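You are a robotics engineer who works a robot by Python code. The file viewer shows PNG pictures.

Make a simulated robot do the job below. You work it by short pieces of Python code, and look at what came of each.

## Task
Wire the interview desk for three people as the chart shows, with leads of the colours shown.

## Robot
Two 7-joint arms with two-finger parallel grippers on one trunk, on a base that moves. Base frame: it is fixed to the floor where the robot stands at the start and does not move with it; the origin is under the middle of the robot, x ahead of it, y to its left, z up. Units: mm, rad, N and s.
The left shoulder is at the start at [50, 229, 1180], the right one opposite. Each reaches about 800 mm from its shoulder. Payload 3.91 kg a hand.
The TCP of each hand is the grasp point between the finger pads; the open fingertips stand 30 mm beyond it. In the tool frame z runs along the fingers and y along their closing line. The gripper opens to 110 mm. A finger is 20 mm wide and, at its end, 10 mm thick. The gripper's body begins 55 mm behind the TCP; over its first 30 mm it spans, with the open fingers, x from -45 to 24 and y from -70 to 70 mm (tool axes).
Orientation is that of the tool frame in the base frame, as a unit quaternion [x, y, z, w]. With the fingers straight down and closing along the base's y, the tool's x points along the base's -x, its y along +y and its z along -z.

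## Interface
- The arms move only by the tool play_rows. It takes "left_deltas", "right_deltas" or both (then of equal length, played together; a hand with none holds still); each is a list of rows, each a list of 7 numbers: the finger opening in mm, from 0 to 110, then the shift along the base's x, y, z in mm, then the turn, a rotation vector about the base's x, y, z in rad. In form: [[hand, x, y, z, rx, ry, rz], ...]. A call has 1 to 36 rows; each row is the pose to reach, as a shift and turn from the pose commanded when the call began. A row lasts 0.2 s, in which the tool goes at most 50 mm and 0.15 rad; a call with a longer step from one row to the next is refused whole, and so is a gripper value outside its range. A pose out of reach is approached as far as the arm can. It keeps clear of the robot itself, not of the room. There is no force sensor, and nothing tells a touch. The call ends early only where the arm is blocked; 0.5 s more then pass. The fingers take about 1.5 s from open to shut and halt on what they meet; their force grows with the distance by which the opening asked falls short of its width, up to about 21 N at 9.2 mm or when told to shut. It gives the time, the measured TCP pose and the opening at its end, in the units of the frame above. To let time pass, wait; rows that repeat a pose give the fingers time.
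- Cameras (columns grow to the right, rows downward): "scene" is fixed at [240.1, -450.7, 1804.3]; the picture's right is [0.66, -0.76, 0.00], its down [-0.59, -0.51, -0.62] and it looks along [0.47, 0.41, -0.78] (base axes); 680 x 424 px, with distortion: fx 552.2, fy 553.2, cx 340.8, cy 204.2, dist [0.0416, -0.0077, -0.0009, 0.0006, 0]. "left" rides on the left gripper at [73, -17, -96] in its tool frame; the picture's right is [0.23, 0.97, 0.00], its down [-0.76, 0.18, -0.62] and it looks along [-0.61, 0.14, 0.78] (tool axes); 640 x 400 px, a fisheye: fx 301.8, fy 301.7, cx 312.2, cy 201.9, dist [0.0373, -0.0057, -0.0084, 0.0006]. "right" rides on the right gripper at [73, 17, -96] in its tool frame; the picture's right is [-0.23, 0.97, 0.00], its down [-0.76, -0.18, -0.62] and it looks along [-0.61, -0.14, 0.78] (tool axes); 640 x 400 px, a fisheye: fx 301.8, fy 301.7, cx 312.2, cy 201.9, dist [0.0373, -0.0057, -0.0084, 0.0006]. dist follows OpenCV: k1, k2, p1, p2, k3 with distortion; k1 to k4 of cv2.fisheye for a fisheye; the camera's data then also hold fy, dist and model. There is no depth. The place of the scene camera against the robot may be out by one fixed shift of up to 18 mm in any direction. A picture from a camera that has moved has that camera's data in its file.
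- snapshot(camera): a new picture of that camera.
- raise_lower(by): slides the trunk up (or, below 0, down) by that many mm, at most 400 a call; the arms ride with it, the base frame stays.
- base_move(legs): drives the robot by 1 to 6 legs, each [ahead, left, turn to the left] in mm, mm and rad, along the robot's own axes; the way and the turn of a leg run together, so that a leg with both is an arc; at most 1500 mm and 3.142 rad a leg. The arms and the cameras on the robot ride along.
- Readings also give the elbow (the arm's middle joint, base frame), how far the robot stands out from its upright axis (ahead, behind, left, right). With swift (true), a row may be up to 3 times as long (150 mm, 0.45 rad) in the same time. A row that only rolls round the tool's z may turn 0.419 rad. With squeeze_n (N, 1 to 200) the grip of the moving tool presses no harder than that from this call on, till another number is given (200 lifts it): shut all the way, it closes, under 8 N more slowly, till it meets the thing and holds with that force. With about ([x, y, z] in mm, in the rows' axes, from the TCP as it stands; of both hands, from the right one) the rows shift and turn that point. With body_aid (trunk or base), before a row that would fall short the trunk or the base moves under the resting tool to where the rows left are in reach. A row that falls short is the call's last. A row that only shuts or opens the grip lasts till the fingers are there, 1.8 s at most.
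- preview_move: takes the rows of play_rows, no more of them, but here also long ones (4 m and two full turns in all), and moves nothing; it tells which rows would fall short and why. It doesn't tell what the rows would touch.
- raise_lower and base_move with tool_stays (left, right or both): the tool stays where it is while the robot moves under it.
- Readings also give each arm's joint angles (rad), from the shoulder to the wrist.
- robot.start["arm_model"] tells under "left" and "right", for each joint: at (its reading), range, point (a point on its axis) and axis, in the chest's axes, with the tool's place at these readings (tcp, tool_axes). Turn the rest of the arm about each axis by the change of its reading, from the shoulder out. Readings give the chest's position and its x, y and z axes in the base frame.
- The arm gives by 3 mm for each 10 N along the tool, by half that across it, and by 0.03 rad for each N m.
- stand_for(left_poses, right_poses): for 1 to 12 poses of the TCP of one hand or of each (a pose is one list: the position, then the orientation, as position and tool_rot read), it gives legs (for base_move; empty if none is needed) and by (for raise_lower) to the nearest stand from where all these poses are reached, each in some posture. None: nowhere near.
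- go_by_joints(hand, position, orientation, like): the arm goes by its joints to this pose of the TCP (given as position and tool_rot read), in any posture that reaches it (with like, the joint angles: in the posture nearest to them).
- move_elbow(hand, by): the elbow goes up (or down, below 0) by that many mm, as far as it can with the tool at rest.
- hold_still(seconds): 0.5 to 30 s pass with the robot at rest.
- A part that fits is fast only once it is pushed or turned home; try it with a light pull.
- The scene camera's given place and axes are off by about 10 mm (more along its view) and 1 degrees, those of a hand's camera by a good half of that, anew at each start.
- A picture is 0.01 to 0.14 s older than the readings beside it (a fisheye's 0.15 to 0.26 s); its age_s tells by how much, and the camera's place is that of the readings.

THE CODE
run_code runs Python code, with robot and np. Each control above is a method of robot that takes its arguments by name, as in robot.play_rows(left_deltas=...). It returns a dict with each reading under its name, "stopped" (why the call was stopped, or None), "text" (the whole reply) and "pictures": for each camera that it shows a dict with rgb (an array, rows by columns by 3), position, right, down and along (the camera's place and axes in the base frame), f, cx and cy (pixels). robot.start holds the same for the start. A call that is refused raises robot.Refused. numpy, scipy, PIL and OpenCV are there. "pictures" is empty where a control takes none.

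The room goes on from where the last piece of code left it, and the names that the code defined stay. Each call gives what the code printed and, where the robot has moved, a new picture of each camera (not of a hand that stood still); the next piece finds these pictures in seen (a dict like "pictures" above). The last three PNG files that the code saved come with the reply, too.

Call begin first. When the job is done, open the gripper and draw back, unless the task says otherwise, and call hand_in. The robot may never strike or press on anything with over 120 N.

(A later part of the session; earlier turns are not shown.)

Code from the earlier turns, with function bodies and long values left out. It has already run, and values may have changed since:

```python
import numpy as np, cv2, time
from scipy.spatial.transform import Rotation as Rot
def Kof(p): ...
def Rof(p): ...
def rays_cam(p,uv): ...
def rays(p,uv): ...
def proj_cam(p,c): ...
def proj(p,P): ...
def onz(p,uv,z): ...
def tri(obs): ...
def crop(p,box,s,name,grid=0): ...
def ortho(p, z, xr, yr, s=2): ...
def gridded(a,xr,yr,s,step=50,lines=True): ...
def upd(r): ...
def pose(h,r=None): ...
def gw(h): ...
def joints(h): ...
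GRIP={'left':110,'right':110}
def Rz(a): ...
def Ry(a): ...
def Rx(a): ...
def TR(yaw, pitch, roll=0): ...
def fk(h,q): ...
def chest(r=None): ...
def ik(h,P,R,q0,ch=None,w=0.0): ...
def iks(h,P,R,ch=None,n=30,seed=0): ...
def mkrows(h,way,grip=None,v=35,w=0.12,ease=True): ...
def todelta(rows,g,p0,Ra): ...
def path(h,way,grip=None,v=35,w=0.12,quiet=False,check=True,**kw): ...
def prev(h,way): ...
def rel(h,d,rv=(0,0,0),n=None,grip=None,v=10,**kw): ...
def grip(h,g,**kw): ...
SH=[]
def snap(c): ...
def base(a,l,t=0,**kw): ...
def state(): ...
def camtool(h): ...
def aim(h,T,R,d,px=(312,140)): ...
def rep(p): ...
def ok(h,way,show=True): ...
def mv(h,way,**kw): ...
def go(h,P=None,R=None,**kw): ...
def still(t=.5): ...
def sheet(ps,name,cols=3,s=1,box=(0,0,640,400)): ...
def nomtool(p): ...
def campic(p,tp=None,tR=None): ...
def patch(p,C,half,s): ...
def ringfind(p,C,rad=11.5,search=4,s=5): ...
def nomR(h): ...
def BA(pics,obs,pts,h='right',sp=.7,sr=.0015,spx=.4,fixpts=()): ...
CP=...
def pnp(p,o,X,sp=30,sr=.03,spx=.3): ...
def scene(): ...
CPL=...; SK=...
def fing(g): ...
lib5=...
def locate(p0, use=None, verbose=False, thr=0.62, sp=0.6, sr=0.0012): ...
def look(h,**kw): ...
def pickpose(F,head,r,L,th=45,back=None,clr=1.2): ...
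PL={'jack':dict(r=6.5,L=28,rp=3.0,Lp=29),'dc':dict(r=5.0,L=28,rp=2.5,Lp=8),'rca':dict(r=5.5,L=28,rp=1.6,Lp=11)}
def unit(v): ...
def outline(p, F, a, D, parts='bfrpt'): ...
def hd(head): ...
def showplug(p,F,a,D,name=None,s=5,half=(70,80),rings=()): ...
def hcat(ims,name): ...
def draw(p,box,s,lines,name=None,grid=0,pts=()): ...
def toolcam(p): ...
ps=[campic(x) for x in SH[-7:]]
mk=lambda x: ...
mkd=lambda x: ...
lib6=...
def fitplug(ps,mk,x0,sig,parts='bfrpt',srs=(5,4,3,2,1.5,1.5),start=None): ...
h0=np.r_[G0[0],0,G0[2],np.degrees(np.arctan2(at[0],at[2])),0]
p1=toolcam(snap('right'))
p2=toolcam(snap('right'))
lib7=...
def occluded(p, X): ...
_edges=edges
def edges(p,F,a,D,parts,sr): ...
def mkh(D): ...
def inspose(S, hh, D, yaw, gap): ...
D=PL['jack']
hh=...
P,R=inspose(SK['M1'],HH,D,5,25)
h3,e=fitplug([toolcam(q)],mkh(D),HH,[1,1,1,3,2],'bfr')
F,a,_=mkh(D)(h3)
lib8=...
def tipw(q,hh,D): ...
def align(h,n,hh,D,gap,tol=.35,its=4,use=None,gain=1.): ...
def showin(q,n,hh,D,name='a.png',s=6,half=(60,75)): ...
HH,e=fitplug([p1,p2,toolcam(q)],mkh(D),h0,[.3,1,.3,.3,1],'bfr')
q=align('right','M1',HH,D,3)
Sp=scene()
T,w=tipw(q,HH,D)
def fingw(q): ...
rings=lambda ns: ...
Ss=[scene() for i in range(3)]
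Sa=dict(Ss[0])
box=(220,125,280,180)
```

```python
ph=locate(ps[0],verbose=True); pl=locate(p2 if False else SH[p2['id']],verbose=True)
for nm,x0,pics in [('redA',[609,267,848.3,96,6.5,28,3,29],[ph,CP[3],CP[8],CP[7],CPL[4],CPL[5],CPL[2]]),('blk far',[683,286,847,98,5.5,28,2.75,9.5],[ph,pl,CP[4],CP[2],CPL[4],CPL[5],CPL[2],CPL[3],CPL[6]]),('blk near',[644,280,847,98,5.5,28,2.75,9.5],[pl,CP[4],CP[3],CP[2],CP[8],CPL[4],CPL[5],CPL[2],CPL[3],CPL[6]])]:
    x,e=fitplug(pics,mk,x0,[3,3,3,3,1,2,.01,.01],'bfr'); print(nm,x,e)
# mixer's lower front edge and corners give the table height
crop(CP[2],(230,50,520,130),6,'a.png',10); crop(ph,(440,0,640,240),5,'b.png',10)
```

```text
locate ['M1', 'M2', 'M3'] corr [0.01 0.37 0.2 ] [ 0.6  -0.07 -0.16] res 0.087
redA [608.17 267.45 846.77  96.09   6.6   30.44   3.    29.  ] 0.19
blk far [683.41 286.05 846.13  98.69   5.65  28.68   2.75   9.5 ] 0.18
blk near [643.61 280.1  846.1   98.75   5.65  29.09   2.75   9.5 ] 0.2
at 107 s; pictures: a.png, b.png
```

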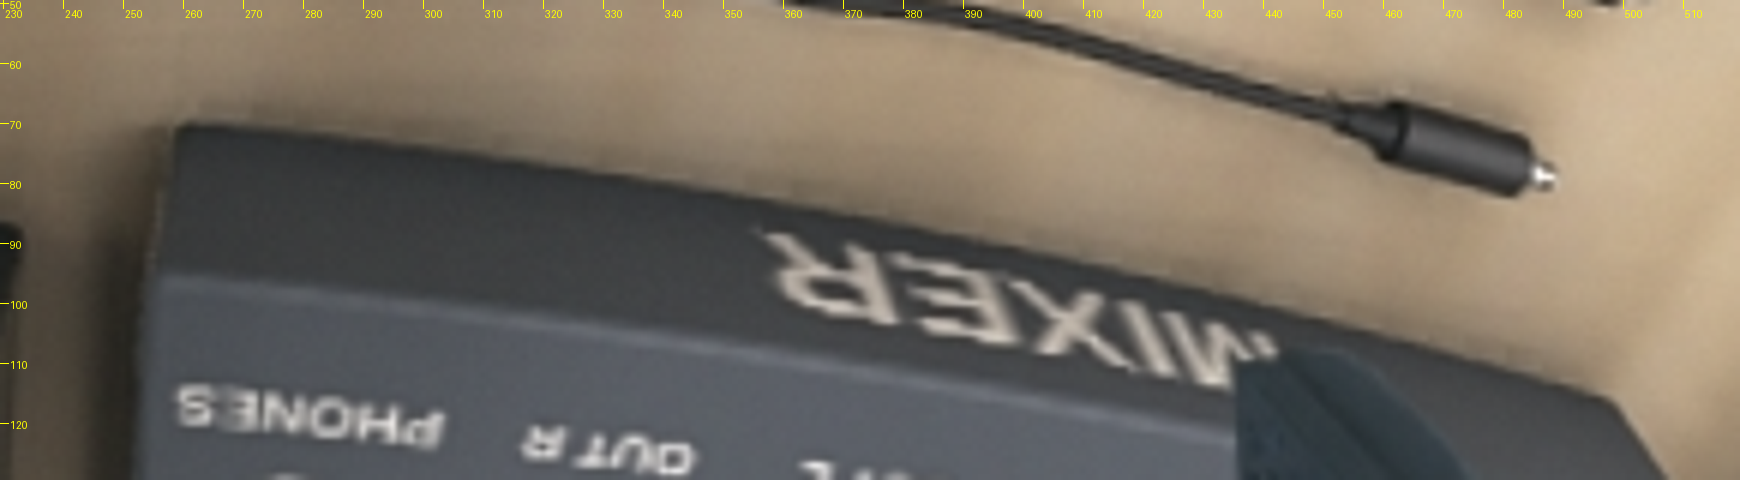

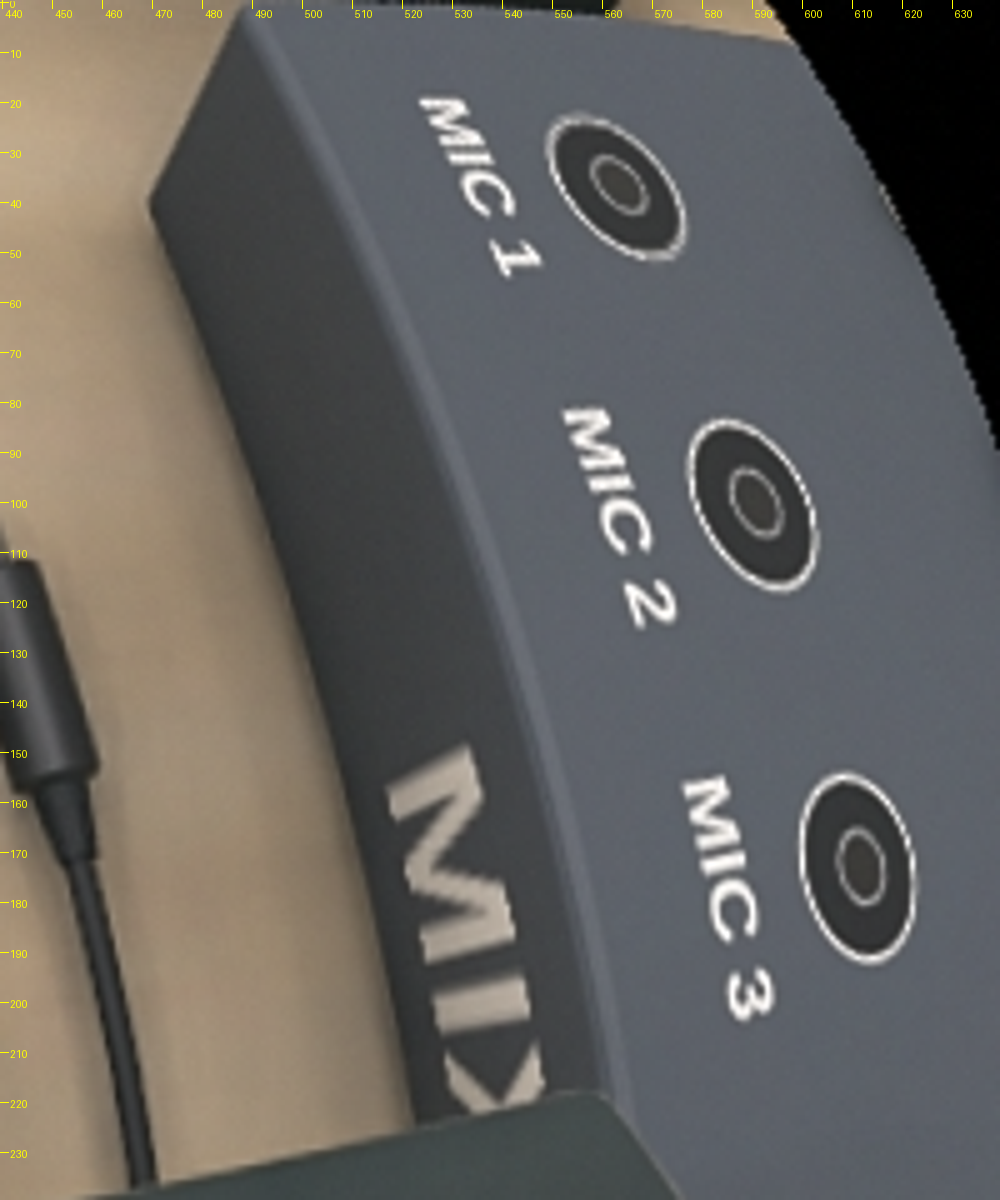

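```python
ZT=840.3
x,e=fitplug(ps[1:],mk,[608.5,267,846.8,96,6.5,28,3,29],[3,3,.01,3,1,2,.01,.01],'bfr'); print(x,e)
PL['jack'].update(r=float(x[4]),L=float(x[5]),Lp=29.4,rp=3.05)
rel_=[]
p=ps[-1]; y,e=fitplug([p],lambda y:(y[:3],hd(y[3]),PL['jack']),x[:4],[3,3,3,3],'bfr'); print(y)
Ft=p['tR'].T@(y[:3]-p['tp']); at=p['tR'].T@hd(y[3]); G0=Ft-at*20; h0=np.r_[G0[0],0,G0[2],45,0]
HH,e=fitplug([p1,p2,toolcam(q)],mkh(D),h0,[.15,1,.3,.2,1],'bfr'); print(h0,HH,e)
q=align('right','M1',HH,D,2.5)
ims=[showin(q,'M1',HH,D,None,4)]
for dz in (5,6):
    rel('right',[0,0,-dz],v=1.5); q=look('right',use=['M2','M3','OL','OR']); T,w=tipw(q,HH,D); print(T-SK['M1'],np.degrees(w[:2])); ims.append(showin(q,'M1',HH,D,None,4))
hcat(ims,'a.png')
```

```text
[608.41 267.26 846.8   96.19   6.71  28.54   3.    29.  ] 0.36
[609.06 267.72 847.04  95.98]
[-6.44  0.   27.04 45.    0.  ] [-6.29 -0.12 27.22 45.02  0.11] 0.25
align M1 err [-1.73  0.06 -0.36] tilt [ 0.5  -0.16] ['M1', 'M2', 'M3', 'OL', 'OR', 'PH']
align M1 err [0.37 0.   0.66] tilt [-0.17 -0.04] ['M1', 'M2', 'M3', 'OL', 'OR', 'PH']
align M1 err [ 0.22 -0.12 -0.31] tilt [-0.22 -0.05] ['M1', 'M2', 'M3', 'OL', 'OR']
[-0.4  -0.03 -1.6 ] [-0.24 -0.08]
[-0.18  0.06 -7.99] [-0.31  0.08]
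at 113 s; pictures: scene, right, a.png
```

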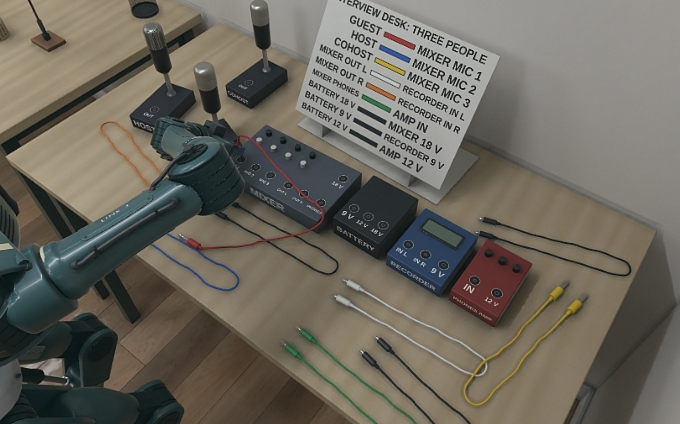

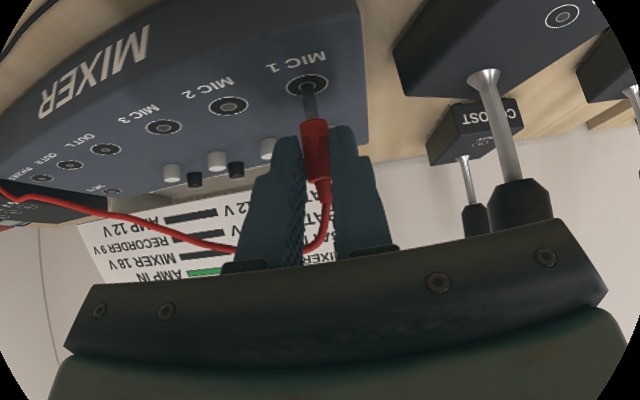

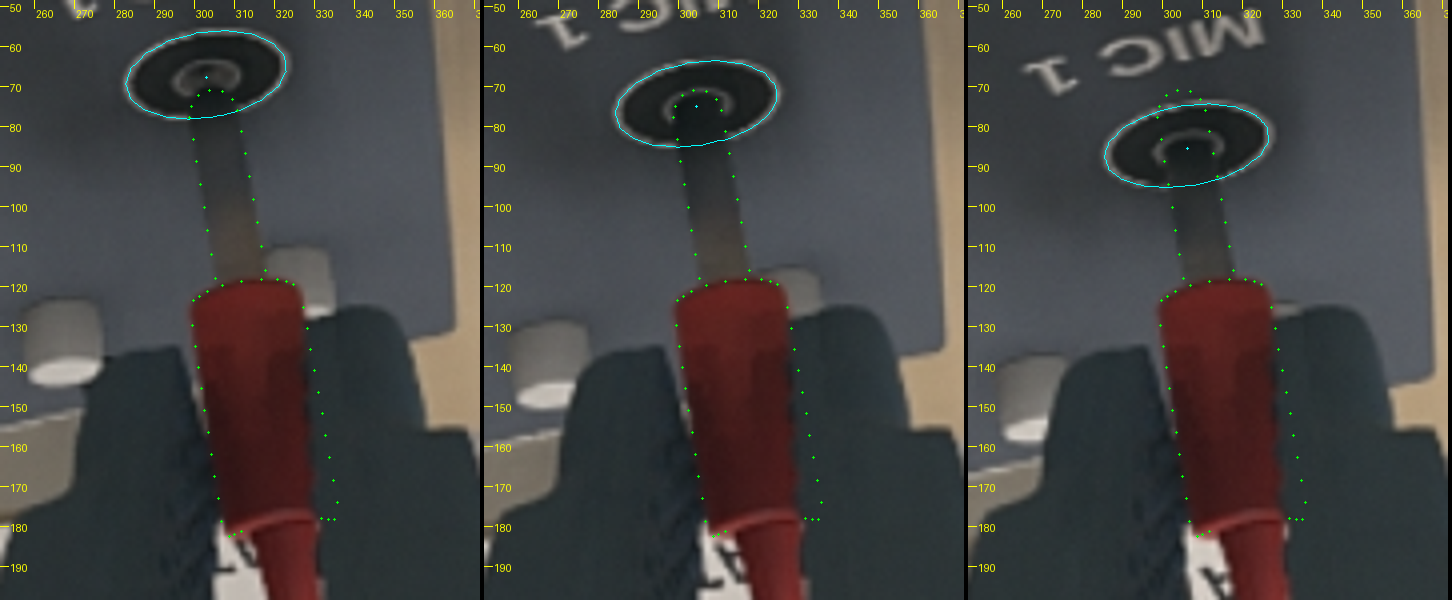

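```python
ims=[];cz=-8.0
for dz in (8,6,4,3,2,2):
    rel('right',[0,0,-dz],v=2); cz-=dz; q=look('right',use=['M2','M3','OL','OR']); T,w=tipw(q,HH,D)
    hs,e=fitplug([toolcam(q)],mkh(D),HH,[1,1,1,.3,1],'bfr')
    print(cz,T-SK['M1'],np.degrees(w[:2]),list(q['rings']),'slip',hs-HH); ims.append(showin(q,'M1',HH,D,None,4,(40,65)))
hcat(ims,'a.png')
```

```text
-16.0 [  0.42  -0.04 -13.53] [-0.25  0.38] ['M2', 'M3', 'OL'] slip [ 0.44  0.27 -1.13  0.09 -0.3 ]
-22.0 [  0.93   0.33 -18.35] [0.02 0.41] [] slip [-0.14  0.02  0.65 -0.04  0.03]
-26.0 [  1.1    0.01 -18.38] [0.32 0.35] ['M2', 'M3', 'OL'] slip [-0.22 -0.08  0.88 -0.06  0.16]
-29.0 [  1.67   0.04 -19.38] [0.67 0.29] ['M2', 'M3', 'OL'] slip [-0.12 -0.02  0.57 -0.04  0.05]
-31.0 [  2.08  -0.07 -22.85] [0.71 0.24] ['M2', 'M3', 'OL'] slip [-0.05 -0.02  0.43 -0.02  0.09]
-33.0 [  1.64   0.14 -24.54] [0.69 0.29] ['M2', 'M3'] slip [-0.07 -0.    0.52 -0.03  0.05]
at 120 s; pictures: scene, right, a.png
```

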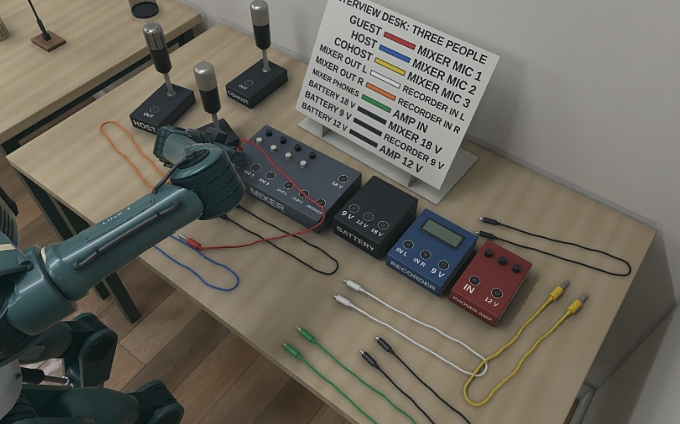

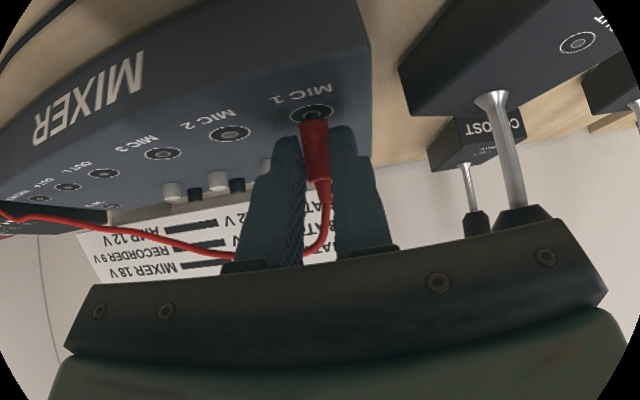

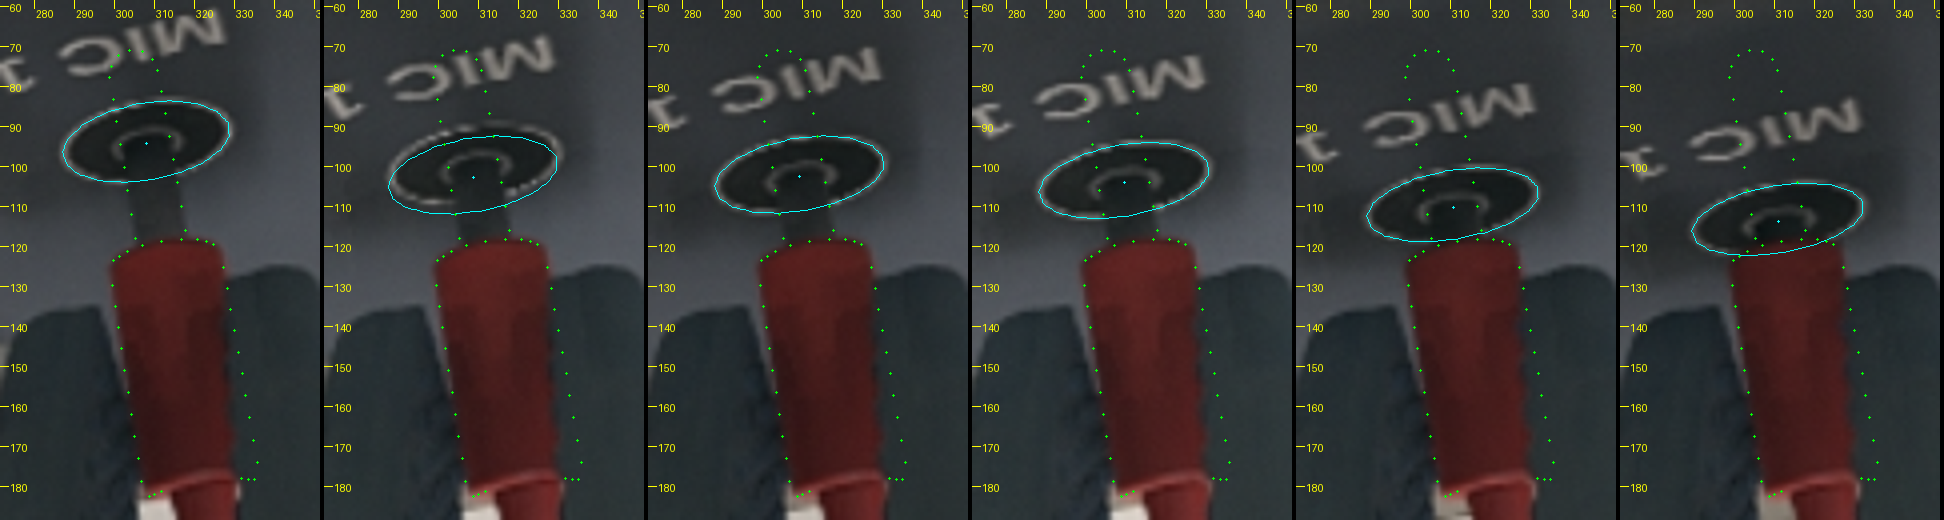

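```python
for p in [s for s in SH if s['cam']=='right'][-10:]:
    tp,tR=nomtool(p); print(p['id'],p['tp'],tp,np.degrees(Rot.from_matrix(tR@TR(5,45).T).as_rotvec()))
state()
still(2); q=look('right',use=['M2','M3','OL','OR']); print(tipw(q,HH,D)[0]-SK['M1'],pose('right')[0])
```

```text
50 [741.1 320.3 956.1] [741.4  320.48 956.31] [-0.13  0.14  0.04]
51 [742.1 320.  957.1] [742.14 320.11 956.84] [-0.03  0.2   0.  ]
52 [742.6 320.7 953. ] [741.84 320.99 952.18] [-0.16  0.21  0.05]
53 [742.5 319.  946.4] [741.73 319.56 946.45] [-0.    0.28  0.09]
54 [742.  319.1 940.1] [742.7  319.68 941.06] [0.29 0.22 0.16]
55 [743.3 320.2 935.5] [742.93 319.64 936.14] [ 0.3  -0.05  0.13]
56 [743.  320.3 935.1] [742.68 319.61 935.1 ] [ 0.26 -0.35  0.16]
57 [742.1 319.2 934.6] [742.72 319.62 934.47] [ 0.17 -0.7   0.17]
58 [743.2 319.1 931. ] [743.18 319.33 930.92] [ 0.11 -0.74  0.14]
59 [742.7 320.9 929.8] [742.33 320.42 929.24] [ 0.18 -0.72  0.17]
left [ 498.8  681.2 1201.1] z [ 0.26  0.   -0.97] g 14.3 q [ 2.71  1.34 -2.02  2.14 -1.19  1.81 -2.34] elb [266.4, 874.3, 1252.8]
right [742.7 320.9 929.8] z [ 0.71  0.07 -0.7 ] g 12.6 q [ 1.71  0.25 -2.13  1.63 -2.39  0.97 -1.39] elb [521.9, 61.6, 1208.8]
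base [166.7, 347.6, 0.003] chest [168.5, 348.5, 1176.9] [603.0, 295.0, 593.0, 356.0] [-396.0, 107.0]
[  1.74   0.08 -24.78] [742.7 320.9 929.6]
at 123 s; pictures: scene
```

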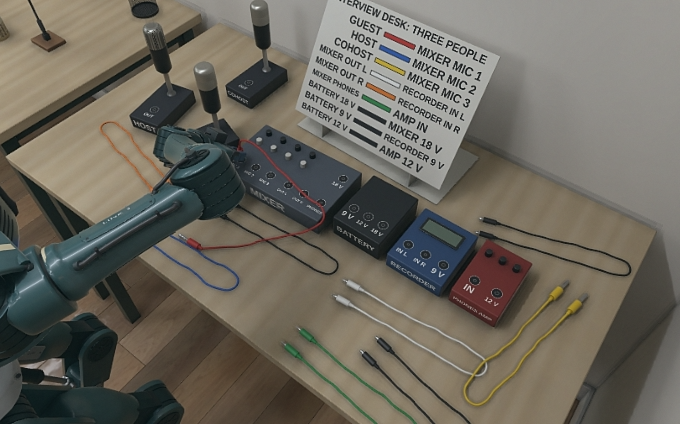

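```python
ims=[]
for i,dz in enumerate((2,2,2,2)):
    rel('right',[-.4,0,-dz],[0,.005,0] if i<2 else [0,0,0],v=2); cz-=dz; q=look('right',use=['M2','M3','OL','OR']); T,w=tipw(q,HH,D)
    hs,e=fitplug([toolcam(q)],mkh(D),HH,[1,1,1,.3,1],'bfr')
    print(cz,T-SK['M1'],np.degrees(w[:2]),list(q['rings']),'slip',hs-HH); ims.append(showin(q,'M1',HH,D,None,5,(40,65)))
    if T[2]-SK['M1'][2]<-29: break
hcat(ims,'a.png')
```

```text
-35.0 [  1.09   0.27 -27.1 ] [0.74 0.37] ['M2', 'M3', 'OL'] slip [-0.13  0.    0.57 -0.03  0.02]
-37.0 [  1.16  -0.01 -29.48] [0.2  0.33] ['M2', 'M3'] slip [ 1.91  0.47 -0.85  0.13 -0.71]
at 125 s; pictures: scene, right, a.png
```

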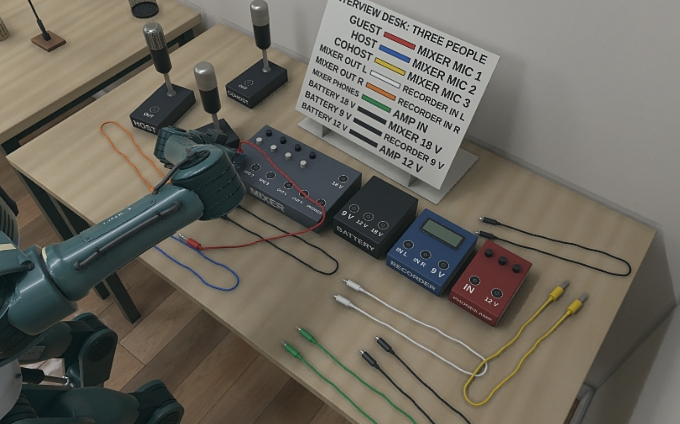

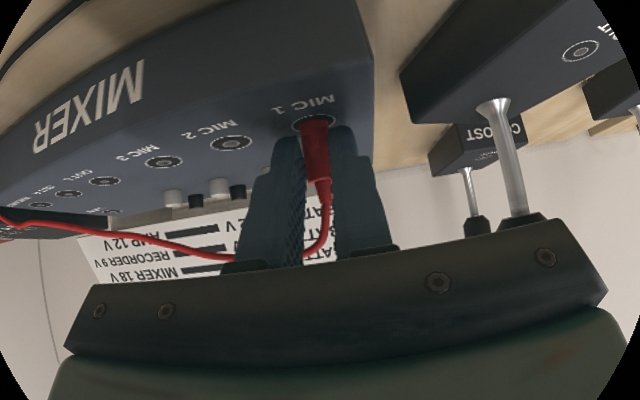

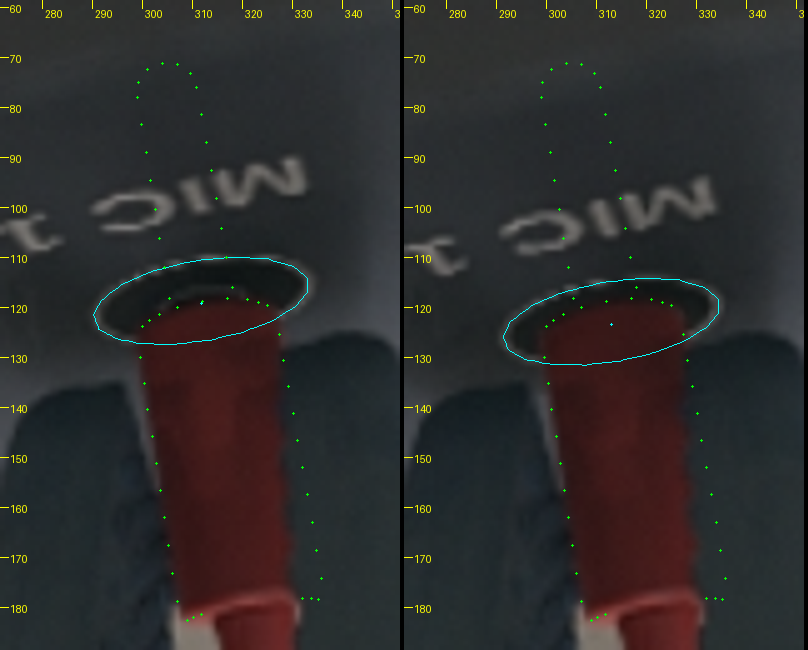

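```python
ims=[]
for d in ([0,0,-1.5],[0,0,-1.5],[0,0,5],[0,0,4],[0,0,2.5]):
    rel('right',d,[0,-.005,0] if d[2]>=4 else [0,0,0],v=2); cz+=d[2]; q=look('right',use=['M2','M3','OL','OR']); T,w=tipw(q,HH,D)
    print(cz,T-SK['M1'],np.degrees(w[:2]),list(q['rings'])); ims.append(showin(q,'M1',HH,D,None,4,(40,65)))
hcat(ims,'a.png')
```

```text
-38.5 [  1.14  -0.   -29.49] [0.25 0.33] ['M2', 'M3']
-40.0 [  0.98   0.1  -29.44] [0.4  0.35] ['M2', 'M3']
-35.0 [  0.95   0.01 -29.52] [0.29 0.26] ['M2', 'M3']
-31.0 [  0.28   0.15 -29.31] [-0.11  0.54] ['M2', 'M3']
-28.5 [ -0.04   0.07 -29.4 ] [-0.53  0.47] ['M2', 'M3']
at 130 s; pictures: scene, a.png
```

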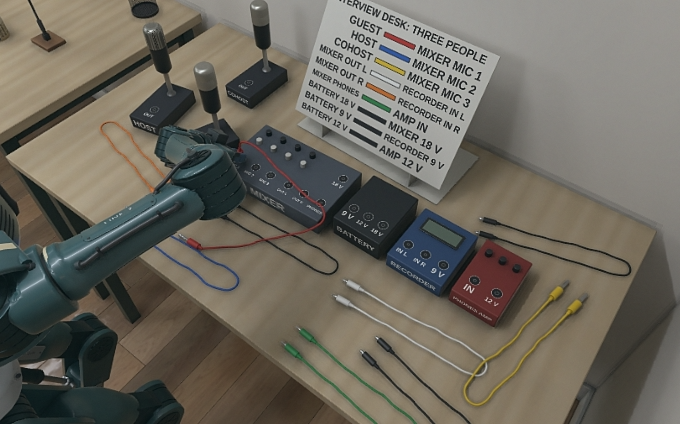

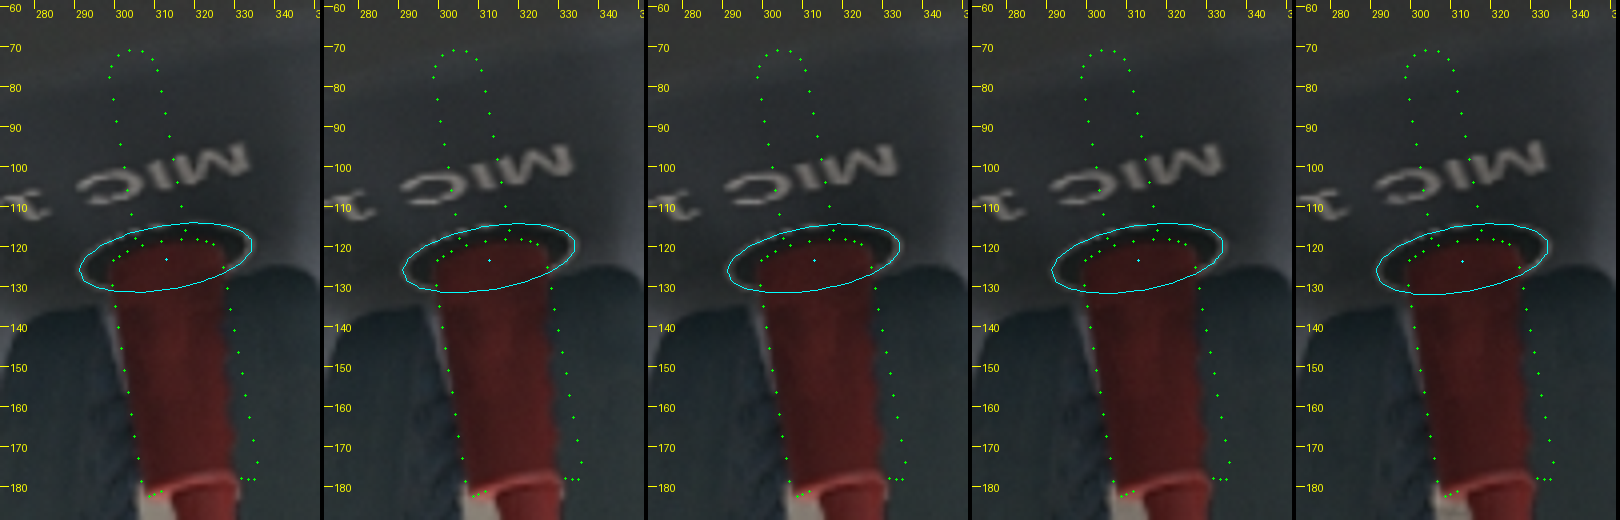

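```python
grip('right',24); still()
P,R=pose('right'); go('right',P+[-45,-4,25],v=12)
q=look('right'); crop(q,(150,0,470,200),4,'a.png')
mv('right',[([640,290,1010],TR(-20,20)),([560,240,980],TR(-90,-45))])
q=look('right',verbose=True); xr=(450,750);yr=(0,450)
gridded(ortho(q,ZT+6.5,xr,yr,3.5),xr,yr,3.5,20,False).save('b.png')
```

```text
right at [695.6 315.9 951. ] err [-1.4 -1.1 -1. ] 0.0008 grip 23.5 q [ 1.78  0.31 -2.1   1.85 -2.39  1.09 -1.32]
right at [561.4 240.  980.6] err [1.4 0.  0.6] 0.0042 grip 23.5 q [ 1.51  1.04 -1.72  2.06 -1.15  0.78 -0.81]
locate ['M2', 'M3', 'OL', 'OR'] corr [-1.09  0.02  0.07] [ 0.92  0.22 -1.17] res 0.1455
at 141 s; pictures: scene, right, a.png, b.png
```

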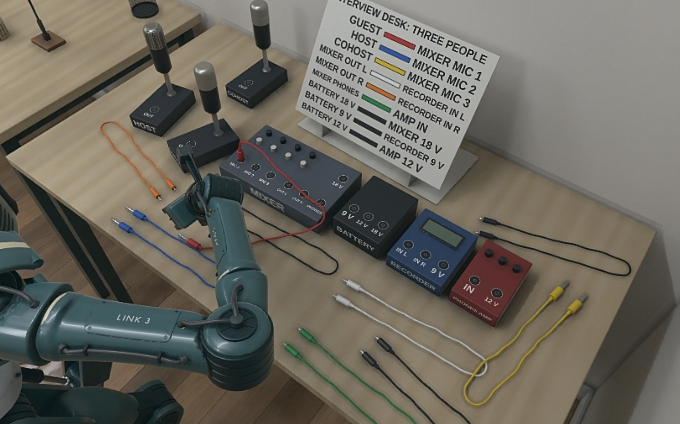

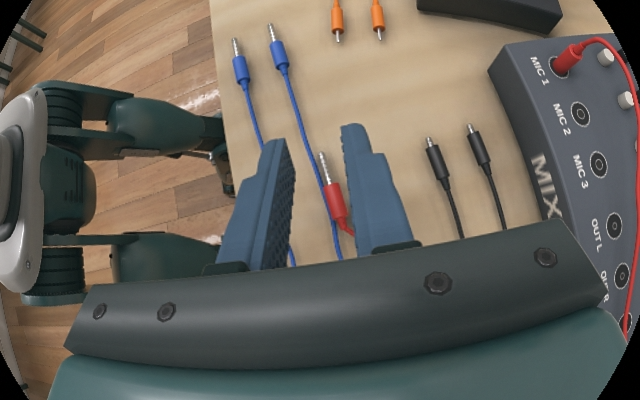

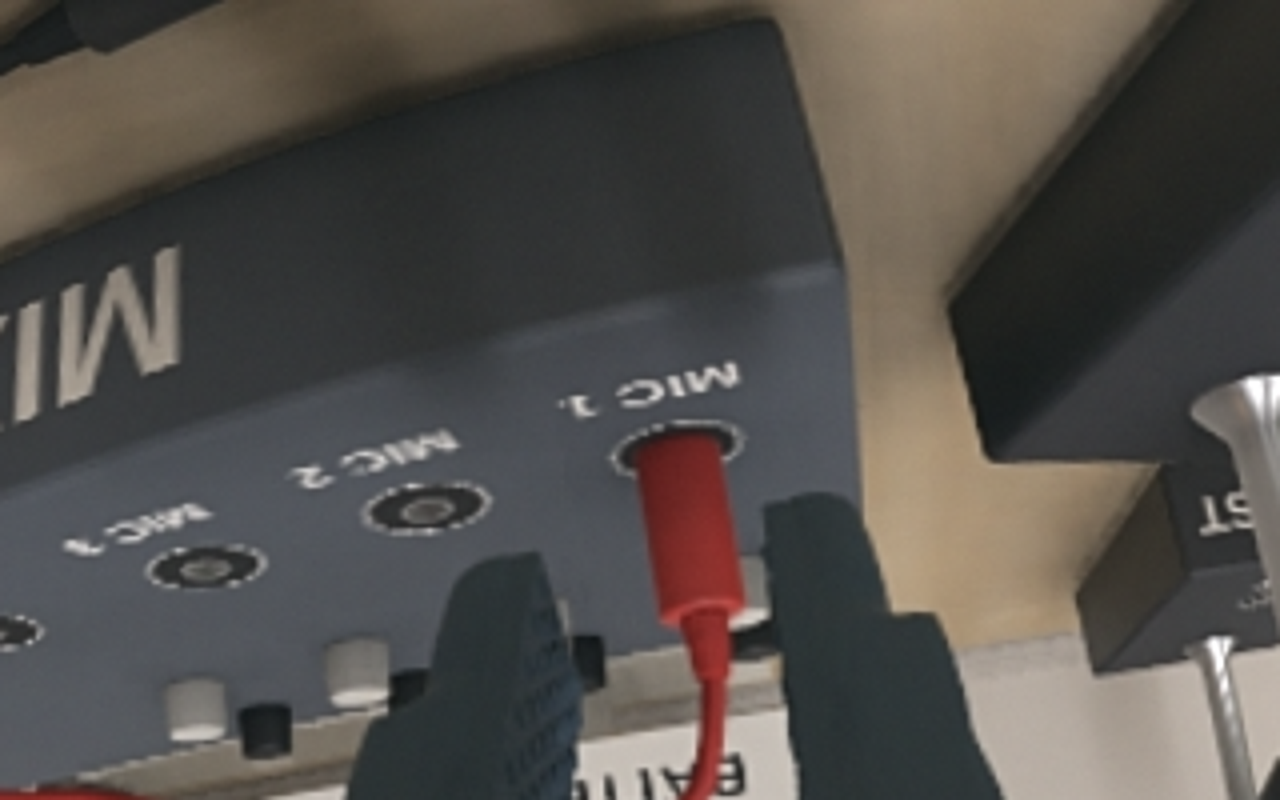

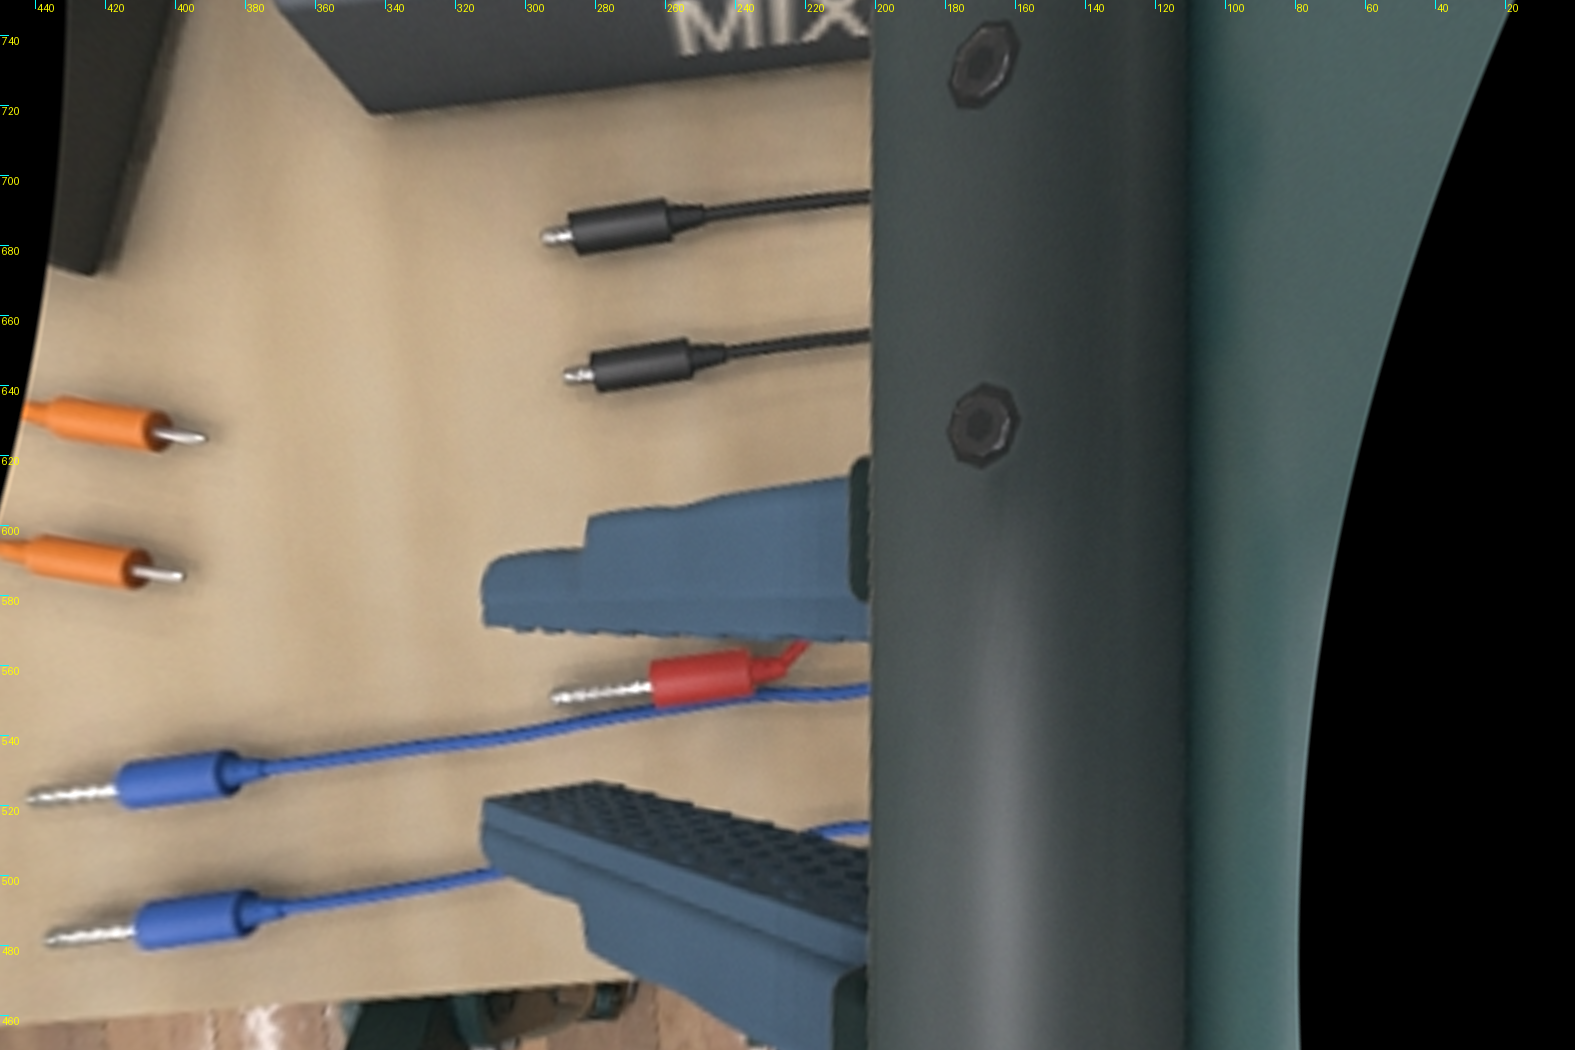

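```python
lib9=r'''
def findplug(q,F0,head0,D,sig=(4,4,.2,6),srs=(7,5,4,3,2,1.5,1.5),z=None):
    y,e=fitplug([q],lambda y:(y[:3],hd(y[3]),D),[F0[0],F0[1],ZT+D['r'] if z is None else z,head0],sig,'bfr',srs); return y,e
def hover(h,F0,head0,D,g=26,up=40,way=(),th=45,name='a.png',back=None):
    P,R=pickpose(F0,head0,D['r'],D['L'],th,back,clr=.7)
    if abs(GRIP[h]-g)>1: grip(h,g)
    mv(h,list(way)+[(P+[0,0,up],R)],v=28,w=.11)
    q=look(h); y,e=findplug(q,F0,head0,D); print('plug',y,e,list(q['rings']))
    if name: showplug(q,y[:3],hd(y[3]),D,name,half=(90,80))
    return y,q
def lower(h,y,D,clr=.7,th=45,back=None):
    P,R=pickpose(y[:3],y[3],D['r'],D['L'],th,back,clr=clr)
    go(h,P+[0,0,9],R,v=12,quiet=True)
    for k in range(3):
        still(); q=campic(snap(h)); y,e=findplug(q,y,y[3],D,(2,2,.1,3),(4,3,2,1.5,1.5))
        P,R=pickpose(y[:3],y[3],D['r'],D['L'],th,back,clr=clr); d=P-q['tp']; rv=Rot.from_matrix(R@q['tR'].T).as_rotvec()
        print('lower',y,e,'d',d,np.degrees(rv))
        if k==2 or (np.linalg.norm(d[:2])<.8 and abs(d[2])<.6): break
        rel(h,d,rv if k==0 else rv*0,v=4)
    return y,q
def inhand(q,y):
    at=q['tR'].T@hd(y[3]); G=q['tR'].T@(y[:3]-q['tp'])-20*at
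    return np.r_[G[0],0,G[2],np.degrees(np.arctan2(at[0],at[2])),0]
def close(h,y,q,D,lift=25,name='a.png'):
    h0=inhand(q,y); w=grip(h,0); still(); pa=toolcam(snap(h))
    rel(h,[0,0,lift],v=7); still(); pb=toolcam(snap(h))
    hh,e=fitplug([pa,pb],mkh(D),h0,[.3,1,.4,.25,1],'bfr'); print('grip',w,gw(h),'h0',h0,'hh',hh,e)
    if name: hcat([showplug(q,y[:3],hd(y[3]),D,half=(55,75)),showplug(pa,*mkh(D)(hh),half=(55,75)),showplug(pb,*mkh(D)(hh),half=(55,75))],name)
    return hh
'''
open('lib9.py','w').write(lib9); exec(lib9)
D=PL['jack']; D['r']=6.6
y,e=findplug(q,[556,264],97,D); print(y,e)
y,q=hover('right',y,y[3],D,g=22)
y,q=lower('right',y,D,clr=4.8)
showplug(q,y[:3],hd(y[3]),D,'b.png')
```

```text
[554.59 263.01 846.88  97.31] 0.03
Traceback (most recent call last):
  File "code35", line 35, in <module>
    y,q=hover('right',y,y[3],D,g=22)
        ~~~~~^^^^^^^^^^^^^^^^^^^^^^^
ValueError: operands could not be broadcast together with shapes (4,) (3,)
at 141 s; pictures: none, as the robot has not moved
```

```python
lib5=lib5.replace("G=np.array(F,float); G[2]=ZT+r","G=np.array([F[0],F[1],ZT+r],float)"); open('lib5.py','w').write(lib5); exec(lib5)
y,q=hover('right',y,y[3],D,g=22)
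y,q=lower('right',y,D,clr=4.8)
showplug(q,y[:3],hd(y[3]),D,'b.png')
```

```text
right at [557.5 228.7 908. ] err [-1.56  0.59 -1.28] 0.0079 grip 21.3 q [ 1.32  1.01 -1.72  1.93 -1.09  0.78 -1.13]
plug [554.48 263.09 846.91  97.7 ] 0.16 []
lower [554.69 262.48 846.92  97.14] 0.24 d [-1.07  0.48 -9.26] [ 0.33  0.06 -0.48]
lower [554.79 263.25 846.94  97.59] 0.32 d [ 0.47  0.3  -0.46] [-0.19  0.15  0.26]
at 146 s; pictures: scene, right, a.png, b.png
```

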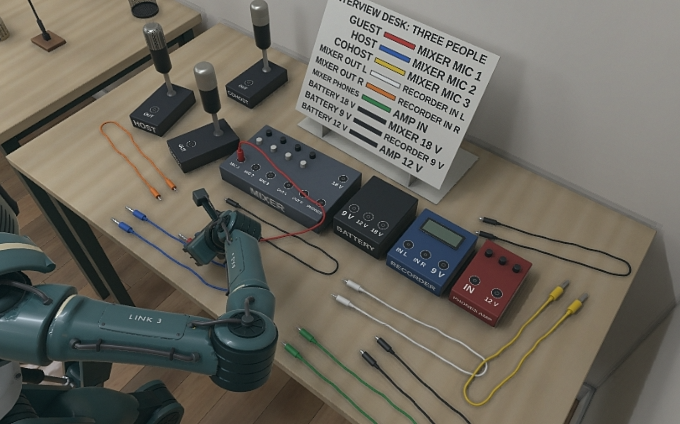

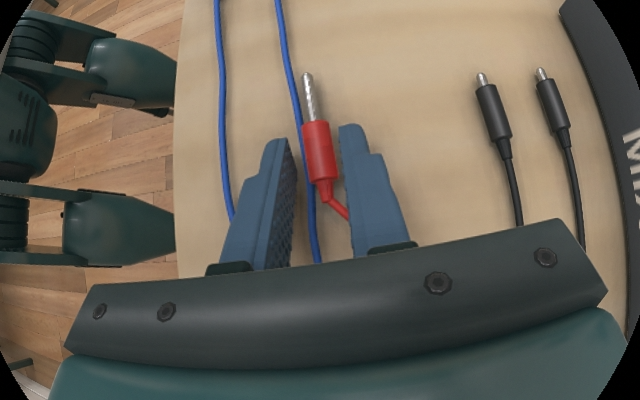

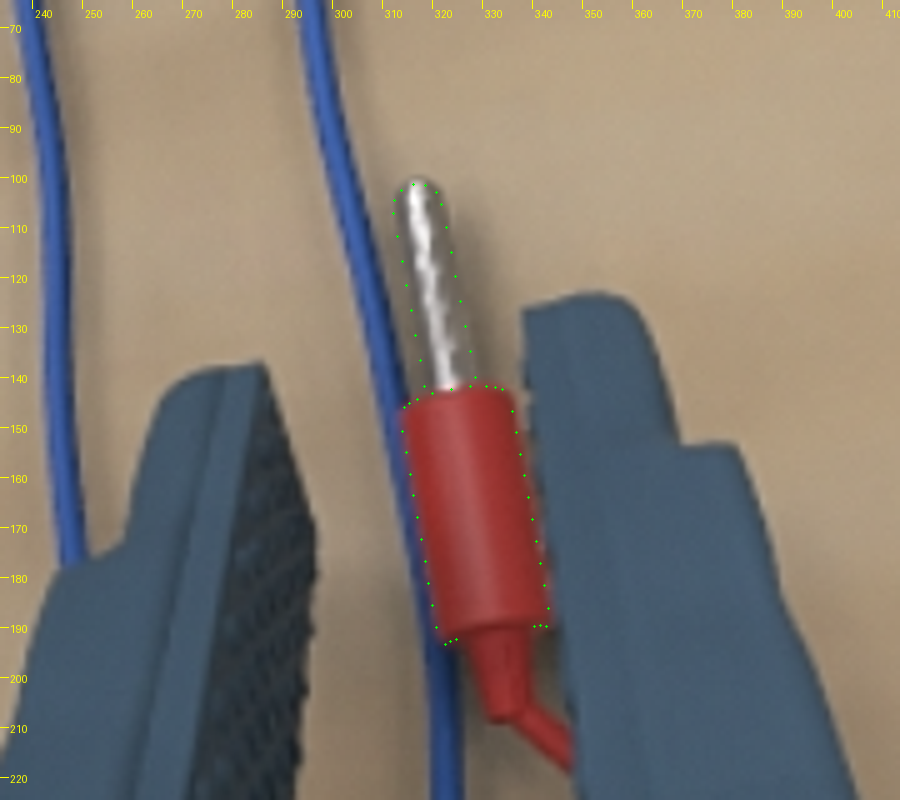

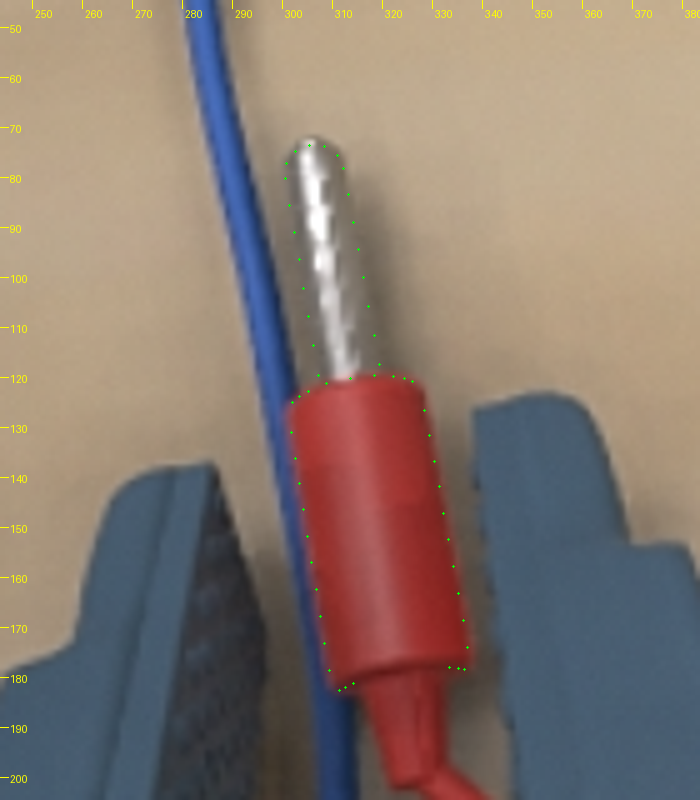

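```python
rel('right',[0,0,-.3]); print(grip('right',0)); rel('right',[18,2,0.3],v=3); grip('right',18); still()
q=campic(snap('right')); y,e=findplug(q,y[:3]+[18,2,0],y[3],D); print(y,e)
showplug(q,y[:3],hd(y[3]),D,'b.png')
```

```text
12.7
[573.44 265.57 846.92  96.34] 0.22
at 151 s; pictures: scene, right, b.png
```

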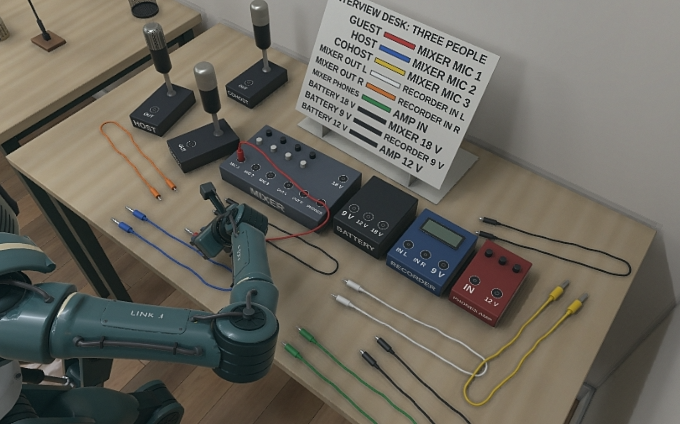

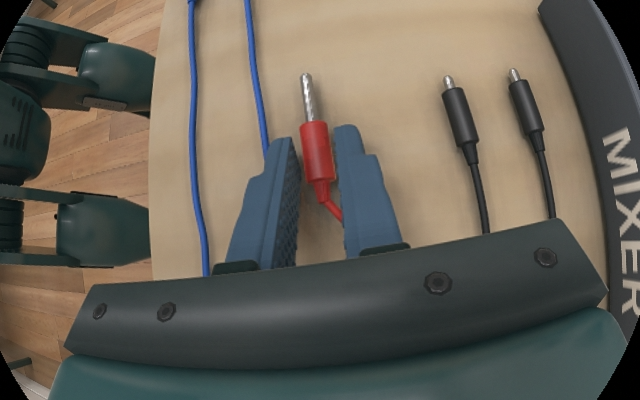

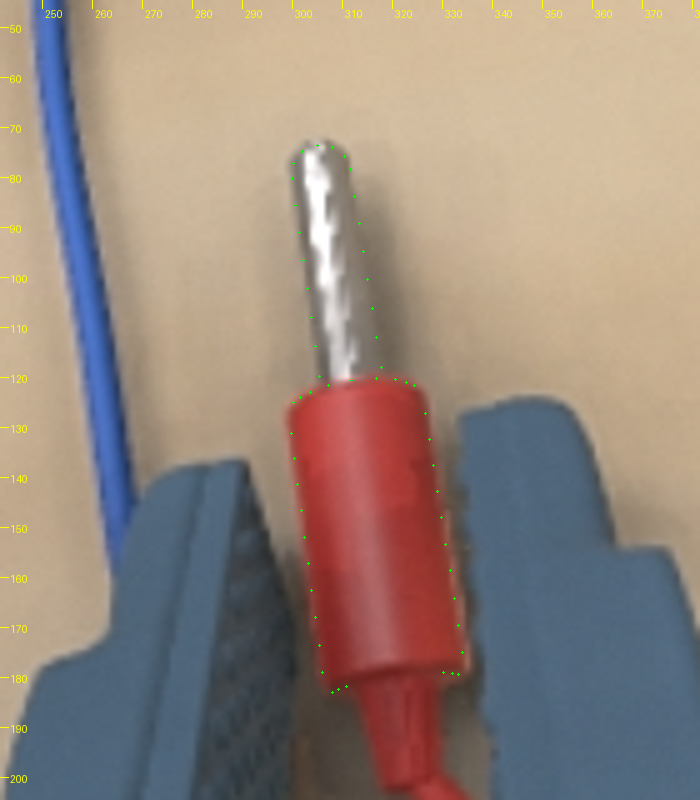

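```python
y,q=lower('right',y,D)
HH=close('right',y,q,D,name='b.png')
SK['GU']=np.array([725.74,453.8,882.45])
P,R=inspose(SK['GU'],HH,D,0,30); print(P)
mv('right',[([590,290,990],TR(-70,-20)),([620,420,1000],TR(-20,25))],v=25,w=.1)
q=look('right',verbose=True); print(ringfind(q,SK['GU'],10.4),ringfind(q,SK['HO'],10.4))
mv('right',[(P,R)],v=20,w=.08)
q=look('right',verbose=True,use=['M1','M2','M3','OL']); print(ringfind(q,SK['GU'],10.4),ringfind(q,SK['HO'],10.4))
showin(q,'GU',HH,D,'a.png',5,(70,110))
```

```text
lower [573.42 264.84 846.9   96.83] 0.17 d [ 0.17  0.64 -8.26] [-0.14  0.11  0.38]
lower [573.41 264.07 846.91  96.12] 0.17 d [-0.48 -0.36 -0.71] [ 0.25 -0.23 -0.34]
lower [573.53 264.03 846.91  95.85] 0.21 d [-0.63 -0.33 -0.81] [ 0.25 -0.22 -0.6 ]
grip 12.8 12.8 h0 [-5.74  0.   26.98 45.23  0.  ] hh [-5.64 -0.19 27.04 45.21  0.22] 0.31
[702.58 454.05 976.9 ]
right at [ 618.8  419.5 1000.6] err [-1.2 -0.5  0.6] 0.0023 grip 12.7 q [ 1.92 -0.09 -1.93  1.57 -1.63  1.37 -1.15]
locate ['GU', 'HO'] corr [ 0.63 -0.39  0.66] [-1.5  -0.31  0.58] res 0.195
(array([725.51, 453.85, 882.45]), np.float32(0.90348536)) (array([743.13, 617.06, 882.5 ]), np.float32(0.90586704))
right at [704.4 455.5 976.5] err [ 1.82  1.45 -0.4 ] 0.0035 grip 12.8 q [ 1.86 -0.19 -2.11  1.42 -2.04  1.12 -1.29]
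locate ['M2'] corr [0.55 0.09 1.04] [-0.35 -0.29  0.32] res 0.0315
(array([725.81, 454.21, 882.45]), np.float32(0.91589445)) (array([743.39, 618.33, 882.5 ]), np.float32(0.93024564))
at 166 s; pictures: scene, right, b.png, a.png
```

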